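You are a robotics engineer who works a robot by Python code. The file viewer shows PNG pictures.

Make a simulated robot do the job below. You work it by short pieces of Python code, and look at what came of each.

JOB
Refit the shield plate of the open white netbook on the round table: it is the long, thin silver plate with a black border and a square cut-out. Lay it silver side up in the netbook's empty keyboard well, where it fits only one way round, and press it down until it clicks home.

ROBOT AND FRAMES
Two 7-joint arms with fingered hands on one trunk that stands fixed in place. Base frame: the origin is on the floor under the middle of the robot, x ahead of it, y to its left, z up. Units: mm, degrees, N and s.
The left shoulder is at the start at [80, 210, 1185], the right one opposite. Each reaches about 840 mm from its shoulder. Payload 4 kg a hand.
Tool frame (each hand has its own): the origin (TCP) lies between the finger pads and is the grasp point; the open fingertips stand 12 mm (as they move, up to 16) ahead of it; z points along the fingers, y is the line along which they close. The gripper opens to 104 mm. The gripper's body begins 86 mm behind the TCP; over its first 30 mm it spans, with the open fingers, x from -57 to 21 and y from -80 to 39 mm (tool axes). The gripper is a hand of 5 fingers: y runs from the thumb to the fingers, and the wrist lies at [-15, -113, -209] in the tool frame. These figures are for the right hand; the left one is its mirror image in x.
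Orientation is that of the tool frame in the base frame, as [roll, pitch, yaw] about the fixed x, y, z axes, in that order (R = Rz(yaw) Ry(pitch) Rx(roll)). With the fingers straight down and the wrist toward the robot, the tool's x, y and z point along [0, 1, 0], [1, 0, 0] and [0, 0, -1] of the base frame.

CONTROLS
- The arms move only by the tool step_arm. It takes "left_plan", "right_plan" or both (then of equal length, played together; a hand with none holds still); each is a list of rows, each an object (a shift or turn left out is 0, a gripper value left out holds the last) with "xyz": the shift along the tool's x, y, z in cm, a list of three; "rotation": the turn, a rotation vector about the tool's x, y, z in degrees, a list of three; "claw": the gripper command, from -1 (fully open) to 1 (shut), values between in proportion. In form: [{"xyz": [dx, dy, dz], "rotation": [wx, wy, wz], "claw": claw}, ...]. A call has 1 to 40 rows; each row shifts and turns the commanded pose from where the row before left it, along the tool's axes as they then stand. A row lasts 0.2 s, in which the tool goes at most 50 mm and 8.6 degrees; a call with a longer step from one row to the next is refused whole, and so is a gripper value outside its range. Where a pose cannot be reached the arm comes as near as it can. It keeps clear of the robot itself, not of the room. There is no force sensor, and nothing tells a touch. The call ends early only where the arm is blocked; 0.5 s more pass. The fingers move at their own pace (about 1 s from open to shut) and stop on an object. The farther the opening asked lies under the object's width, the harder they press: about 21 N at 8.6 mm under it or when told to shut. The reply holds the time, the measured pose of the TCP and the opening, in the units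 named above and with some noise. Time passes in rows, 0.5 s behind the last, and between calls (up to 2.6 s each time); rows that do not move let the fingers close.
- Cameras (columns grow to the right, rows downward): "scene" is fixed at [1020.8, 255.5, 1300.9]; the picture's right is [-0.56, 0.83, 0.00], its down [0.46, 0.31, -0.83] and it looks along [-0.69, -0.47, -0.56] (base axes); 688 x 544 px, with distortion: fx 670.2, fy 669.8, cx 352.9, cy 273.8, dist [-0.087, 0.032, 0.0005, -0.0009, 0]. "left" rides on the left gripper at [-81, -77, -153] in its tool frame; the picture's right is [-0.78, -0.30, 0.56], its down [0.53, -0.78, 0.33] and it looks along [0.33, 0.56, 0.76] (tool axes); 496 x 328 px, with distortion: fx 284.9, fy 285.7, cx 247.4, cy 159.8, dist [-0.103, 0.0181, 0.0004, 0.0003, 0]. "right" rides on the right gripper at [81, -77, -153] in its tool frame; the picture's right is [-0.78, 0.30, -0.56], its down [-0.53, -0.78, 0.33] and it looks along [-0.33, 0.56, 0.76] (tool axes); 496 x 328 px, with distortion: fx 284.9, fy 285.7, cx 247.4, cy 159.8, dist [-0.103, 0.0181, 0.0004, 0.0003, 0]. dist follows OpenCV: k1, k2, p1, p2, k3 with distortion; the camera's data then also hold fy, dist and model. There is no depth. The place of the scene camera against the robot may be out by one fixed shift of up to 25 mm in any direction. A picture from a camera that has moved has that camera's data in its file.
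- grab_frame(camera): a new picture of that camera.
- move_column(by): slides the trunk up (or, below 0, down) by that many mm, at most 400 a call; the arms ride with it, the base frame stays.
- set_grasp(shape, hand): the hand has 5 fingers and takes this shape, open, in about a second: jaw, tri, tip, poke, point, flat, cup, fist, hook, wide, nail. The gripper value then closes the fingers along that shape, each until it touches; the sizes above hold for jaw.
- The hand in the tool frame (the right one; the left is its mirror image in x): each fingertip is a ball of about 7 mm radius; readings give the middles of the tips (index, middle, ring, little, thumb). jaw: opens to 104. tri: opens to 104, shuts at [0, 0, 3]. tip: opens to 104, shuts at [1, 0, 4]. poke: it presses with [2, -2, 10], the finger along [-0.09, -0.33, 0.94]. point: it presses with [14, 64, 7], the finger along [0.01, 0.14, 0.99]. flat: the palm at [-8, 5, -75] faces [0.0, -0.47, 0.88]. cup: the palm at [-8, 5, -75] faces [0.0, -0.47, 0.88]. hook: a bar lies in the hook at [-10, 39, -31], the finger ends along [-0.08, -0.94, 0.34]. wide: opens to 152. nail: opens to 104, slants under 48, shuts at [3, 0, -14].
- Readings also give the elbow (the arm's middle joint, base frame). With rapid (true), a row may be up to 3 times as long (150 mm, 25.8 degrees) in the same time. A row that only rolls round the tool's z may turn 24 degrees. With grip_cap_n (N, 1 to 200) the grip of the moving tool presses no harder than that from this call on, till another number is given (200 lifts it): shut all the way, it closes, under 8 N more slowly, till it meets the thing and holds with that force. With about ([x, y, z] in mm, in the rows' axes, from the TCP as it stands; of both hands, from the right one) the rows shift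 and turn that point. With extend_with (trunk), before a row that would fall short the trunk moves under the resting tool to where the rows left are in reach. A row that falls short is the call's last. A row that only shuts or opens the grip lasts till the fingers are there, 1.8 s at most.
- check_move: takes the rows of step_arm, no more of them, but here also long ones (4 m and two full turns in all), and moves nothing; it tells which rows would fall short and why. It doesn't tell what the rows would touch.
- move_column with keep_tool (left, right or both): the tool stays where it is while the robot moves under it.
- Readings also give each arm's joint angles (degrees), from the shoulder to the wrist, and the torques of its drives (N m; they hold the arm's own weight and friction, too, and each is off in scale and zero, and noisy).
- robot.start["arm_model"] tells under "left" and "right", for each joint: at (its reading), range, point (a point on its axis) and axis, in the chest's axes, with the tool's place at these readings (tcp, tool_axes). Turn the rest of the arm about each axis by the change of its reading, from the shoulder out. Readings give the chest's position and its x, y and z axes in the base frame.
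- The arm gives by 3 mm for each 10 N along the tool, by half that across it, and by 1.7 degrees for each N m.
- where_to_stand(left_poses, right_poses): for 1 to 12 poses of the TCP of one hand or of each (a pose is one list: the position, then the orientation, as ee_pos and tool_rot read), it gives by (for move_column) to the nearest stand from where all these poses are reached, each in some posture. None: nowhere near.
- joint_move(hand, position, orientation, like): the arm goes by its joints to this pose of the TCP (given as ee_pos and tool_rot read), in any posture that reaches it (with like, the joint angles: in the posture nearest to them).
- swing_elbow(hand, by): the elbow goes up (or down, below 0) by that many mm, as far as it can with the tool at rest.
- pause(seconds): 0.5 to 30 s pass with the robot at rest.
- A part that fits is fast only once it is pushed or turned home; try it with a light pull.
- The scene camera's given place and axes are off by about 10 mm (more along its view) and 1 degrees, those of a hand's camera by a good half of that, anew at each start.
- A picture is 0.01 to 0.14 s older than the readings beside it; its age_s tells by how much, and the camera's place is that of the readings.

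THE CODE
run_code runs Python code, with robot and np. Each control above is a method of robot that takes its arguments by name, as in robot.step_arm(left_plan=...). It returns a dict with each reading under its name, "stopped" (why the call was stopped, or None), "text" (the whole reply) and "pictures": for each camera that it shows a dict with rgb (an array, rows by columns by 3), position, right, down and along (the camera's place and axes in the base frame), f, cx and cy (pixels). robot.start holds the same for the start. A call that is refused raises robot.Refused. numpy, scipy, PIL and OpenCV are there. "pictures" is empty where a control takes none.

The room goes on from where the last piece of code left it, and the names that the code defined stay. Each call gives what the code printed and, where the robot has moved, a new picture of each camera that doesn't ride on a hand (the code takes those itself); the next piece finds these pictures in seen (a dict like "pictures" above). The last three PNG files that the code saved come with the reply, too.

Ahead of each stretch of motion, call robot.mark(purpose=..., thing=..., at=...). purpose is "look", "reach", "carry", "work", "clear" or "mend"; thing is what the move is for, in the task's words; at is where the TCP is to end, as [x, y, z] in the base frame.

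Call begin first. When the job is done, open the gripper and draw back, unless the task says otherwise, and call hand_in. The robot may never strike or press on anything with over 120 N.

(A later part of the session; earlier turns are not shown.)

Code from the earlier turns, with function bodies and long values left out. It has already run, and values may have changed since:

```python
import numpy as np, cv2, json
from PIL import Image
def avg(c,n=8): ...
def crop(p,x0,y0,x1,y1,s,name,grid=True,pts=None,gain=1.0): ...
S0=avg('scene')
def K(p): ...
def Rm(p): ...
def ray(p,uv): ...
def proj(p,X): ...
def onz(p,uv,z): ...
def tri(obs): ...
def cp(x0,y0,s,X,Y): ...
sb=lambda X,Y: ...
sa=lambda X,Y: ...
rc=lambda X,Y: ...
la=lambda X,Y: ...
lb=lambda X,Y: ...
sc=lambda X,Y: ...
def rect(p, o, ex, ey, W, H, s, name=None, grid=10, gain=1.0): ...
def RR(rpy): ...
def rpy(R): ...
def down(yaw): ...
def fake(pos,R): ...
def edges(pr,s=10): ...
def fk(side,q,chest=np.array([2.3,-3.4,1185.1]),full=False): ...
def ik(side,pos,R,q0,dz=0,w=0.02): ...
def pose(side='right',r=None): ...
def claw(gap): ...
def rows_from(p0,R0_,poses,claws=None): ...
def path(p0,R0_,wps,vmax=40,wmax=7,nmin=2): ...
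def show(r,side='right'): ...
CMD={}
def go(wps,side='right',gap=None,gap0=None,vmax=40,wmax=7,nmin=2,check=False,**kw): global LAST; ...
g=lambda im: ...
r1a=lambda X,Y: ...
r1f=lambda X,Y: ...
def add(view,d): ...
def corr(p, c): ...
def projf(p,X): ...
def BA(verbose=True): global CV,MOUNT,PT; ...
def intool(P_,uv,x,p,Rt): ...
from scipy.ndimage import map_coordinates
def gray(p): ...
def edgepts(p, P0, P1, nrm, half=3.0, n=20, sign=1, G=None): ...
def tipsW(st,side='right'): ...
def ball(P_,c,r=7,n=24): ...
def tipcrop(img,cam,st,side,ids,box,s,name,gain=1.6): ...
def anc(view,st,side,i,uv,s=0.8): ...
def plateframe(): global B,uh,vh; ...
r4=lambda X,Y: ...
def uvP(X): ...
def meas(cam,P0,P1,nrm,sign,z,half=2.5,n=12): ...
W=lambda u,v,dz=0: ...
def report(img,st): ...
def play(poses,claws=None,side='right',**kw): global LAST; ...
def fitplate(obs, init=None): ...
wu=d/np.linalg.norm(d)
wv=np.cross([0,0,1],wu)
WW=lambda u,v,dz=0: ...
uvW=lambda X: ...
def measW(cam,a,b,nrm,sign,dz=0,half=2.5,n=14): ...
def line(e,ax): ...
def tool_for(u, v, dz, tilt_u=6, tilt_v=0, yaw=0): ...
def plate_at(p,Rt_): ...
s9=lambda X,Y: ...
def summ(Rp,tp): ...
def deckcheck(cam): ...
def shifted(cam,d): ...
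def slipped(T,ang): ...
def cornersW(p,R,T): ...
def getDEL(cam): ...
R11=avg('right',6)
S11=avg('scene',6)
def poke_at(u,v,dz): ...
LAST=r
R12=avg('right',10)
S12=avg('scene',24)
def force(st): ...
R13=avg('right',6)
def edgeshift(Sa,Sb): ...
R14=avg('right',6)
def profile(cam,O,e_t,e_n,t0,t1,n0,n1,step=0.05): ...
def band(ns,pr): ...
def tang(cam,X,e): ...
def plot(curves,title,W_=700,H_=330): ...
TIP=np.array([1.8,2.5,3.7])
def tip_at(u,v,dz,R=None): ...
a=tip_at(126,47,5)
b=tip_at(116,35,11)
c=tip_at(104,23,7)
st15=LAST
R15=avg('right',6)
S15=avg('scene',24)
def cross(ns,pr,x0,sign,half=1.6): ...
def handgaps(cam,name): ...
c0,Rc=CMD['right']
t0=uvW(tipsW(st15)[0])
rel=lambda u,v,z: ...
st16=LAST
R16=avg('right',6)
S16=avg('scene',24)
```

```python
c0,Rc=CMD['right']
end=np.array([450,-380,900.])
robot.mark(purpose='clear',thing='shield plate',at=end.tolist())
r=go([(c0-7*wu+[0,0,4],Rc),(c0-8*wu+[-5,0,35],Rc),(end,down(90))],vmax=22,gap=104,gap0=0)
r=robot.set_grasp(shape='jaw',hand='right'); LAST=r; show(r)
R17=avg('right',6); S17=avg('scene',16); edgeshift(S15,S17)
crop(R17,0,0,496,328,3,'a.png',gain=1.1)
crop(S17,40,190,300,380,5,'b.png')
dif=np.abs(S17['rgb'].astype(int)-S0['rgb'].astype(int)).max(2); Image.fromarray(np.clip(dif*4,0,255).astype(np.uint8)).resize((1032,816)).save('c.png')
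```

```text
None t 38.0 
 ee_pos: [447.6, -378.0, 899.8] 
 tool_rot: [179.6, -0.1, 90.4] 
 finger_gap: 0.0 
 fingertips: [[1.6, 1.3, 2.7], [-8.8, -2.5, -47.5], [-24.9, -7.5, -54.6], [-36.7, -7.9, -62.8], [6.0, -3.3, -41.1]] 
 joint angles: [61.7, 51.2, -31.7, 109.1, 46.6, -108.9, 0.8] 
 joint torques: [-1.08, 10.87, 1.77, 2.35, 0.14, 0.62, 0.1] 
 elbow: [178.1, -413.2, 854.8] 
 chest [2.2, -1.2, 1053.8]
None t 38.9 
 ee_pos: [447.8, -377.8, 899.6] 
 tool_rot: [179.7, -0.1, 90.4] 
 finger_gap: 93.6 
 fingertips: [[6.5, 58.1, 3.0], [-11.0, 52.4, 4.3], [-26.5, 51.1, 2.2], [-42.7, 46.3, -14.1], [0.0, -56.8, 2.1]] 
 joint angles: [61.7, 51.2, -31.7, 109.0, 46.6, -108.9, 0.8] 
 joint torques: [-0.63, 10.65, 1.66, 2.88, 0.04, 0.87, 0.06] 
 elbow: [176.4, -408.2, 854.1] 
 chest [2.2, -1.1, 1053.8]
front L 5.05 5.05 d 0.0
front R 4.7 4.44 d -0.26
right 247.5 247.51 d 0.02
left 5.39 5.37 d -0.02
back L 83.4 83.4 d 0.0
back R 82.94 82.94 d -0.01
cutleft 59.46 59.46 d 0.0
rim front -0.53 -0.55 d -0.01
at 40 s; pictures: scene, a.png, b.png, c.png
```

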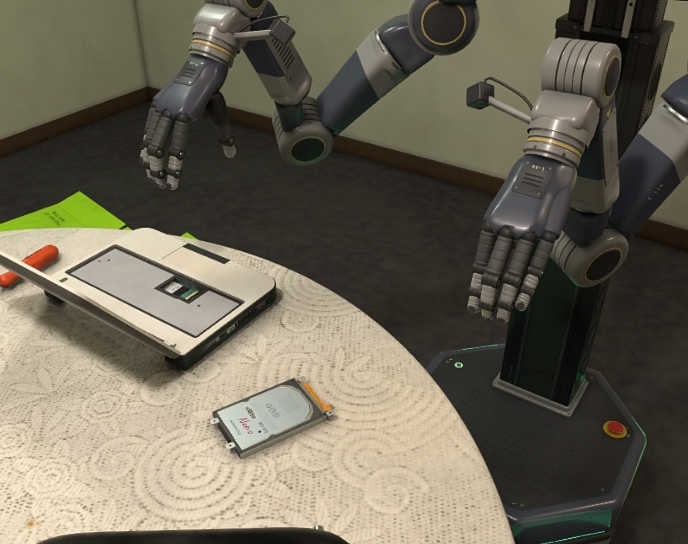

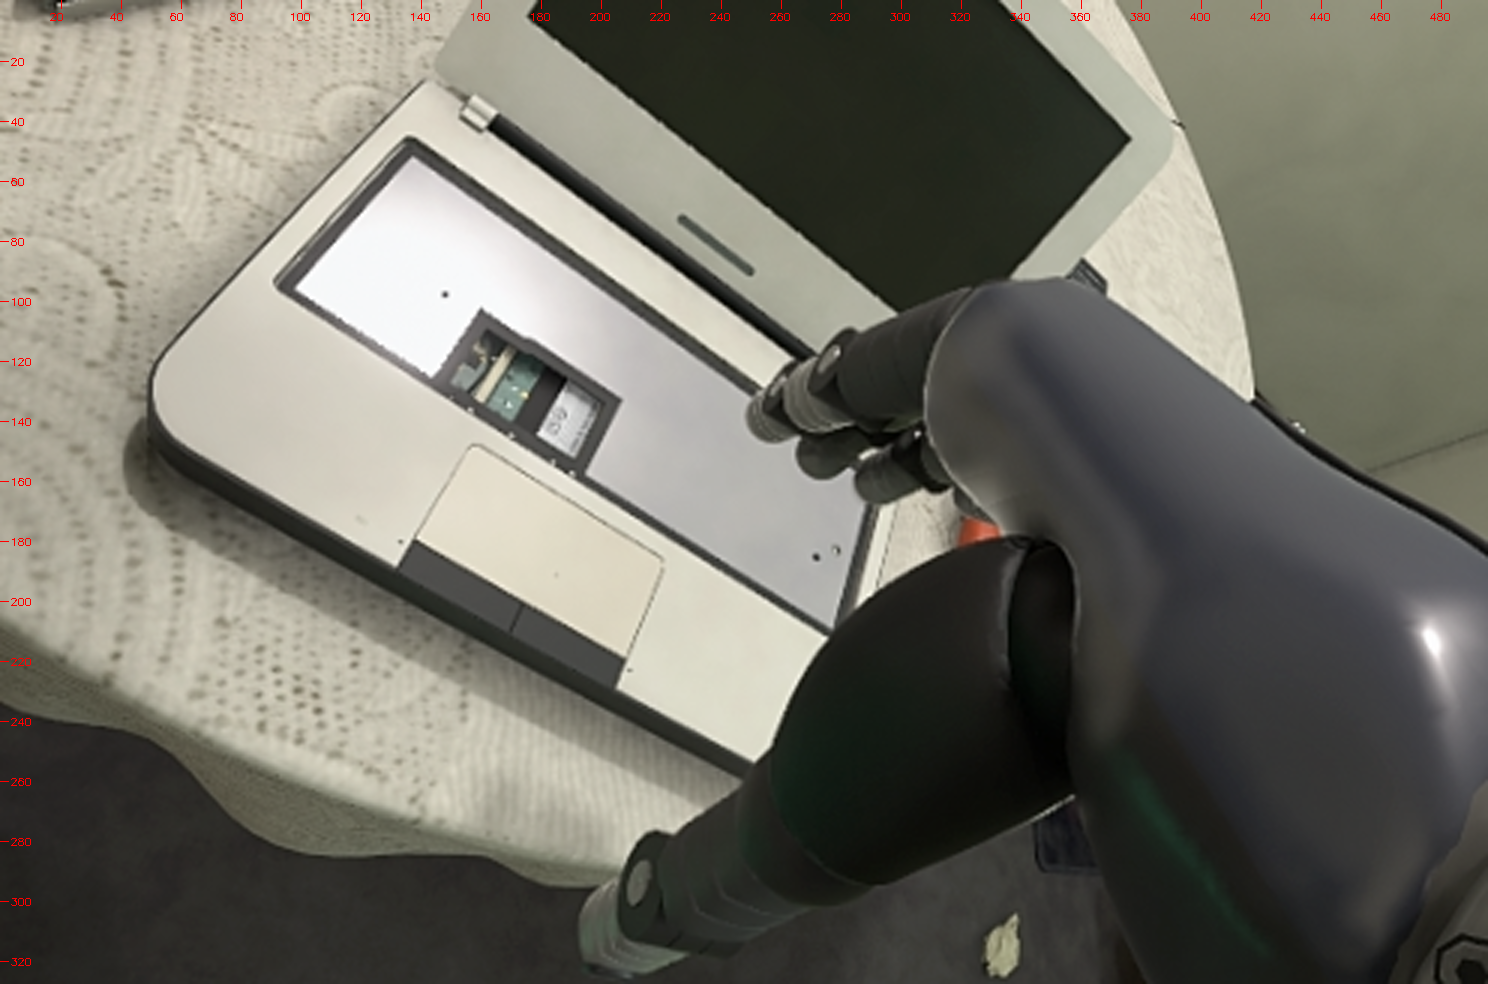

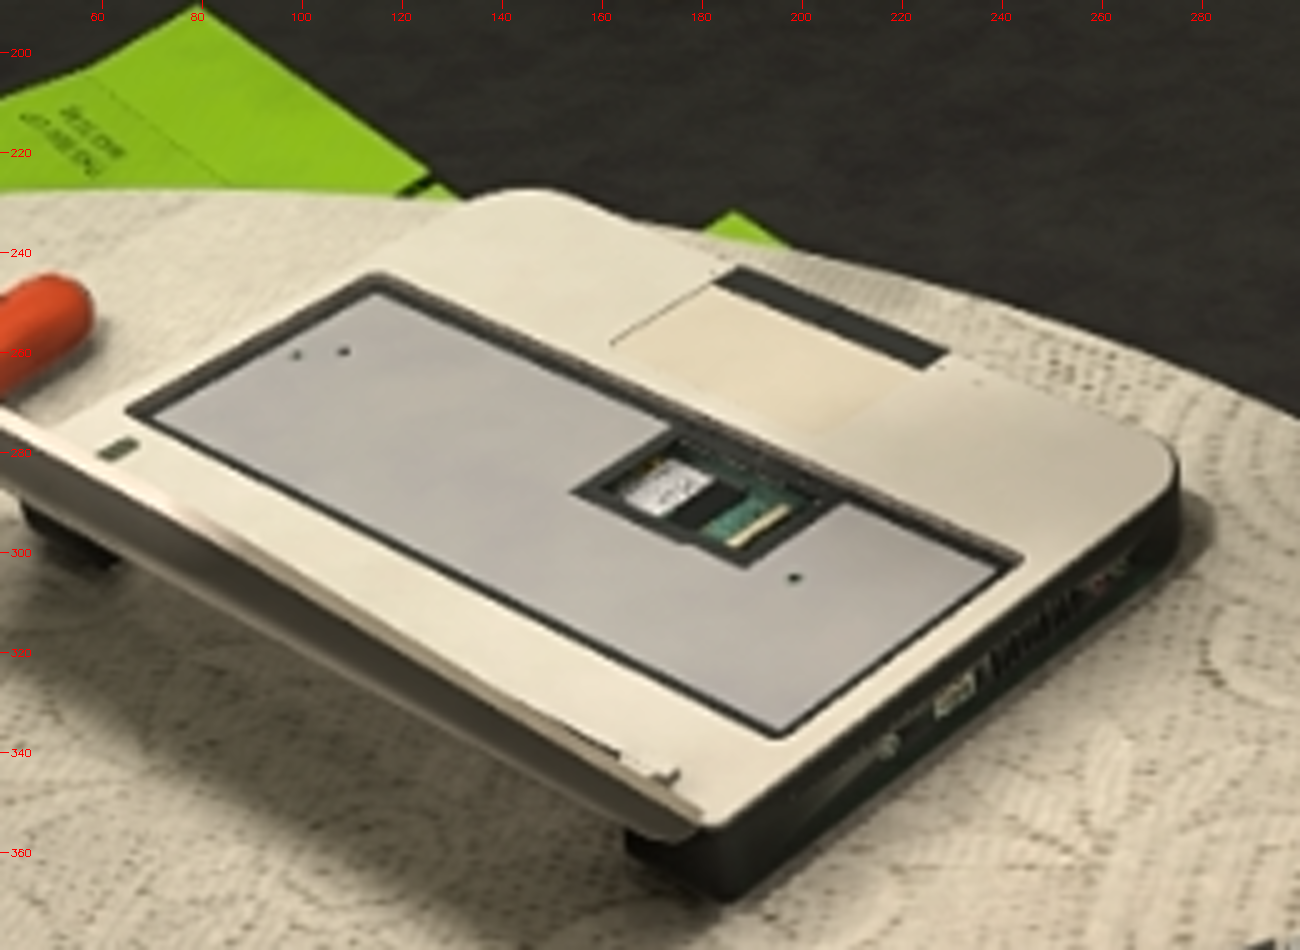

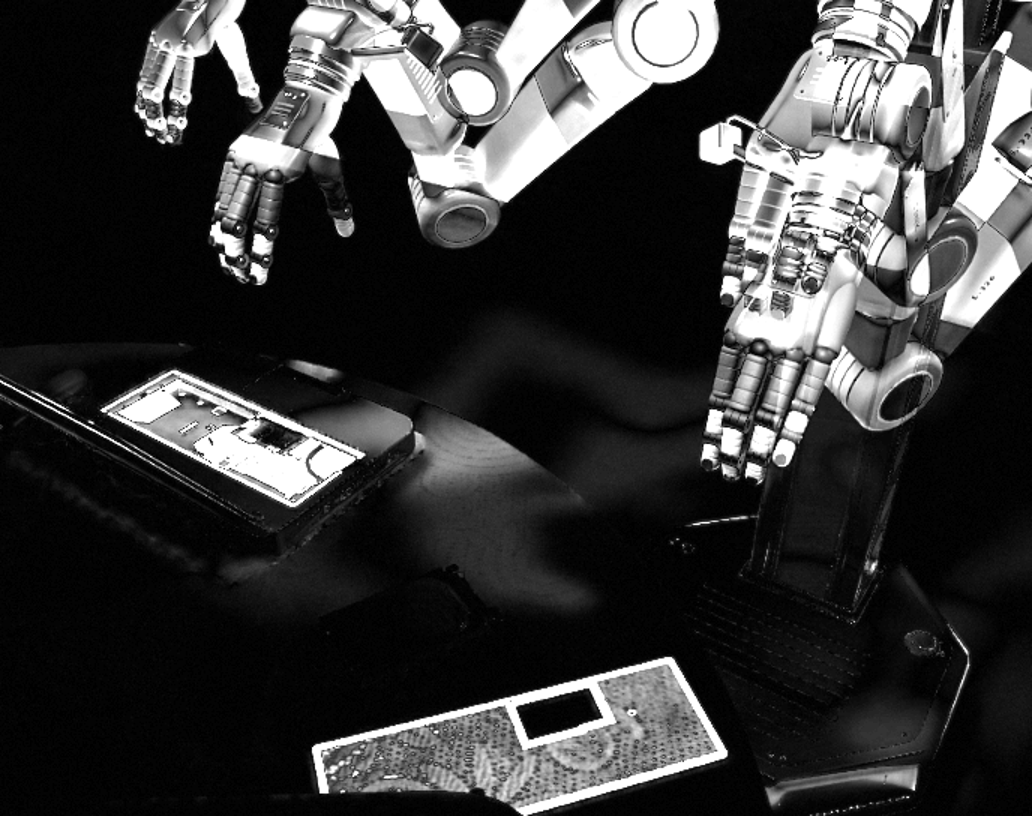

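```python
def lidshift(S):
    a=gray(S0);b=gray(S); out=[]
    for x in (10,30,50):
        ys=np.arange(255+x*0.55,292+x*0.55,0.1); pa=map_coordinates(a,[ys,np.full_like(ys,x)],order=3)
        best=min(np.arange(-4,4,.05),key=lambda s:np.var(map_coordinates(b,[ys+s,np.full_like(ys,x)],order=3)-pa)); out.append(round(best,2))
    return out
for n_ in ['S1','S2','S3','S4','S8','S9','S10','S11','S12','S14','S15','S17']: print(n_,lidshift(globals()[n_]))
```

```text
S1 [np.float64(-0.0), np.float64(-0.0), np.float64(-0.0)]
S2 [np.float64(-0.05), np.float64(0.05), np.float64(-0.0)]
S3 [np.float64(-0.0), np.float64(-0.0), np.float64(-0.0)]
S4 [np.float64(-0.0), np.float64(-0.0), np.float64(-0.0)]
S8 [np.float64(-0.0), np.float64(-0.0), np.float64(-0.0)]
S9 [np.float64(-0.0), np.float64(0.05), np.float64(-0.0)]
S10 [np.float64(-0.0), np.float64(0.05), np.float64(-0.0)]
S11 [np.float64(-0.0), np.float64(0.1), np.float64(-0.0)]
S12 [np.float64(0.05), np.float64(0.1), np.float64(-0.0)]
S14 [np.float64(0.1), np.float64(0.15), np.float64(0.1)]
S15 [np.float64(0.1), np.float64(0.15), np.float64(0.05)]
S17 [np.float64(0.15), np.float64(0.15), np.float64(0.1)]
at 40 s; pictures: none, as the robot has not moved
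```

Request:
hand_in()

```text
Handed in.
```

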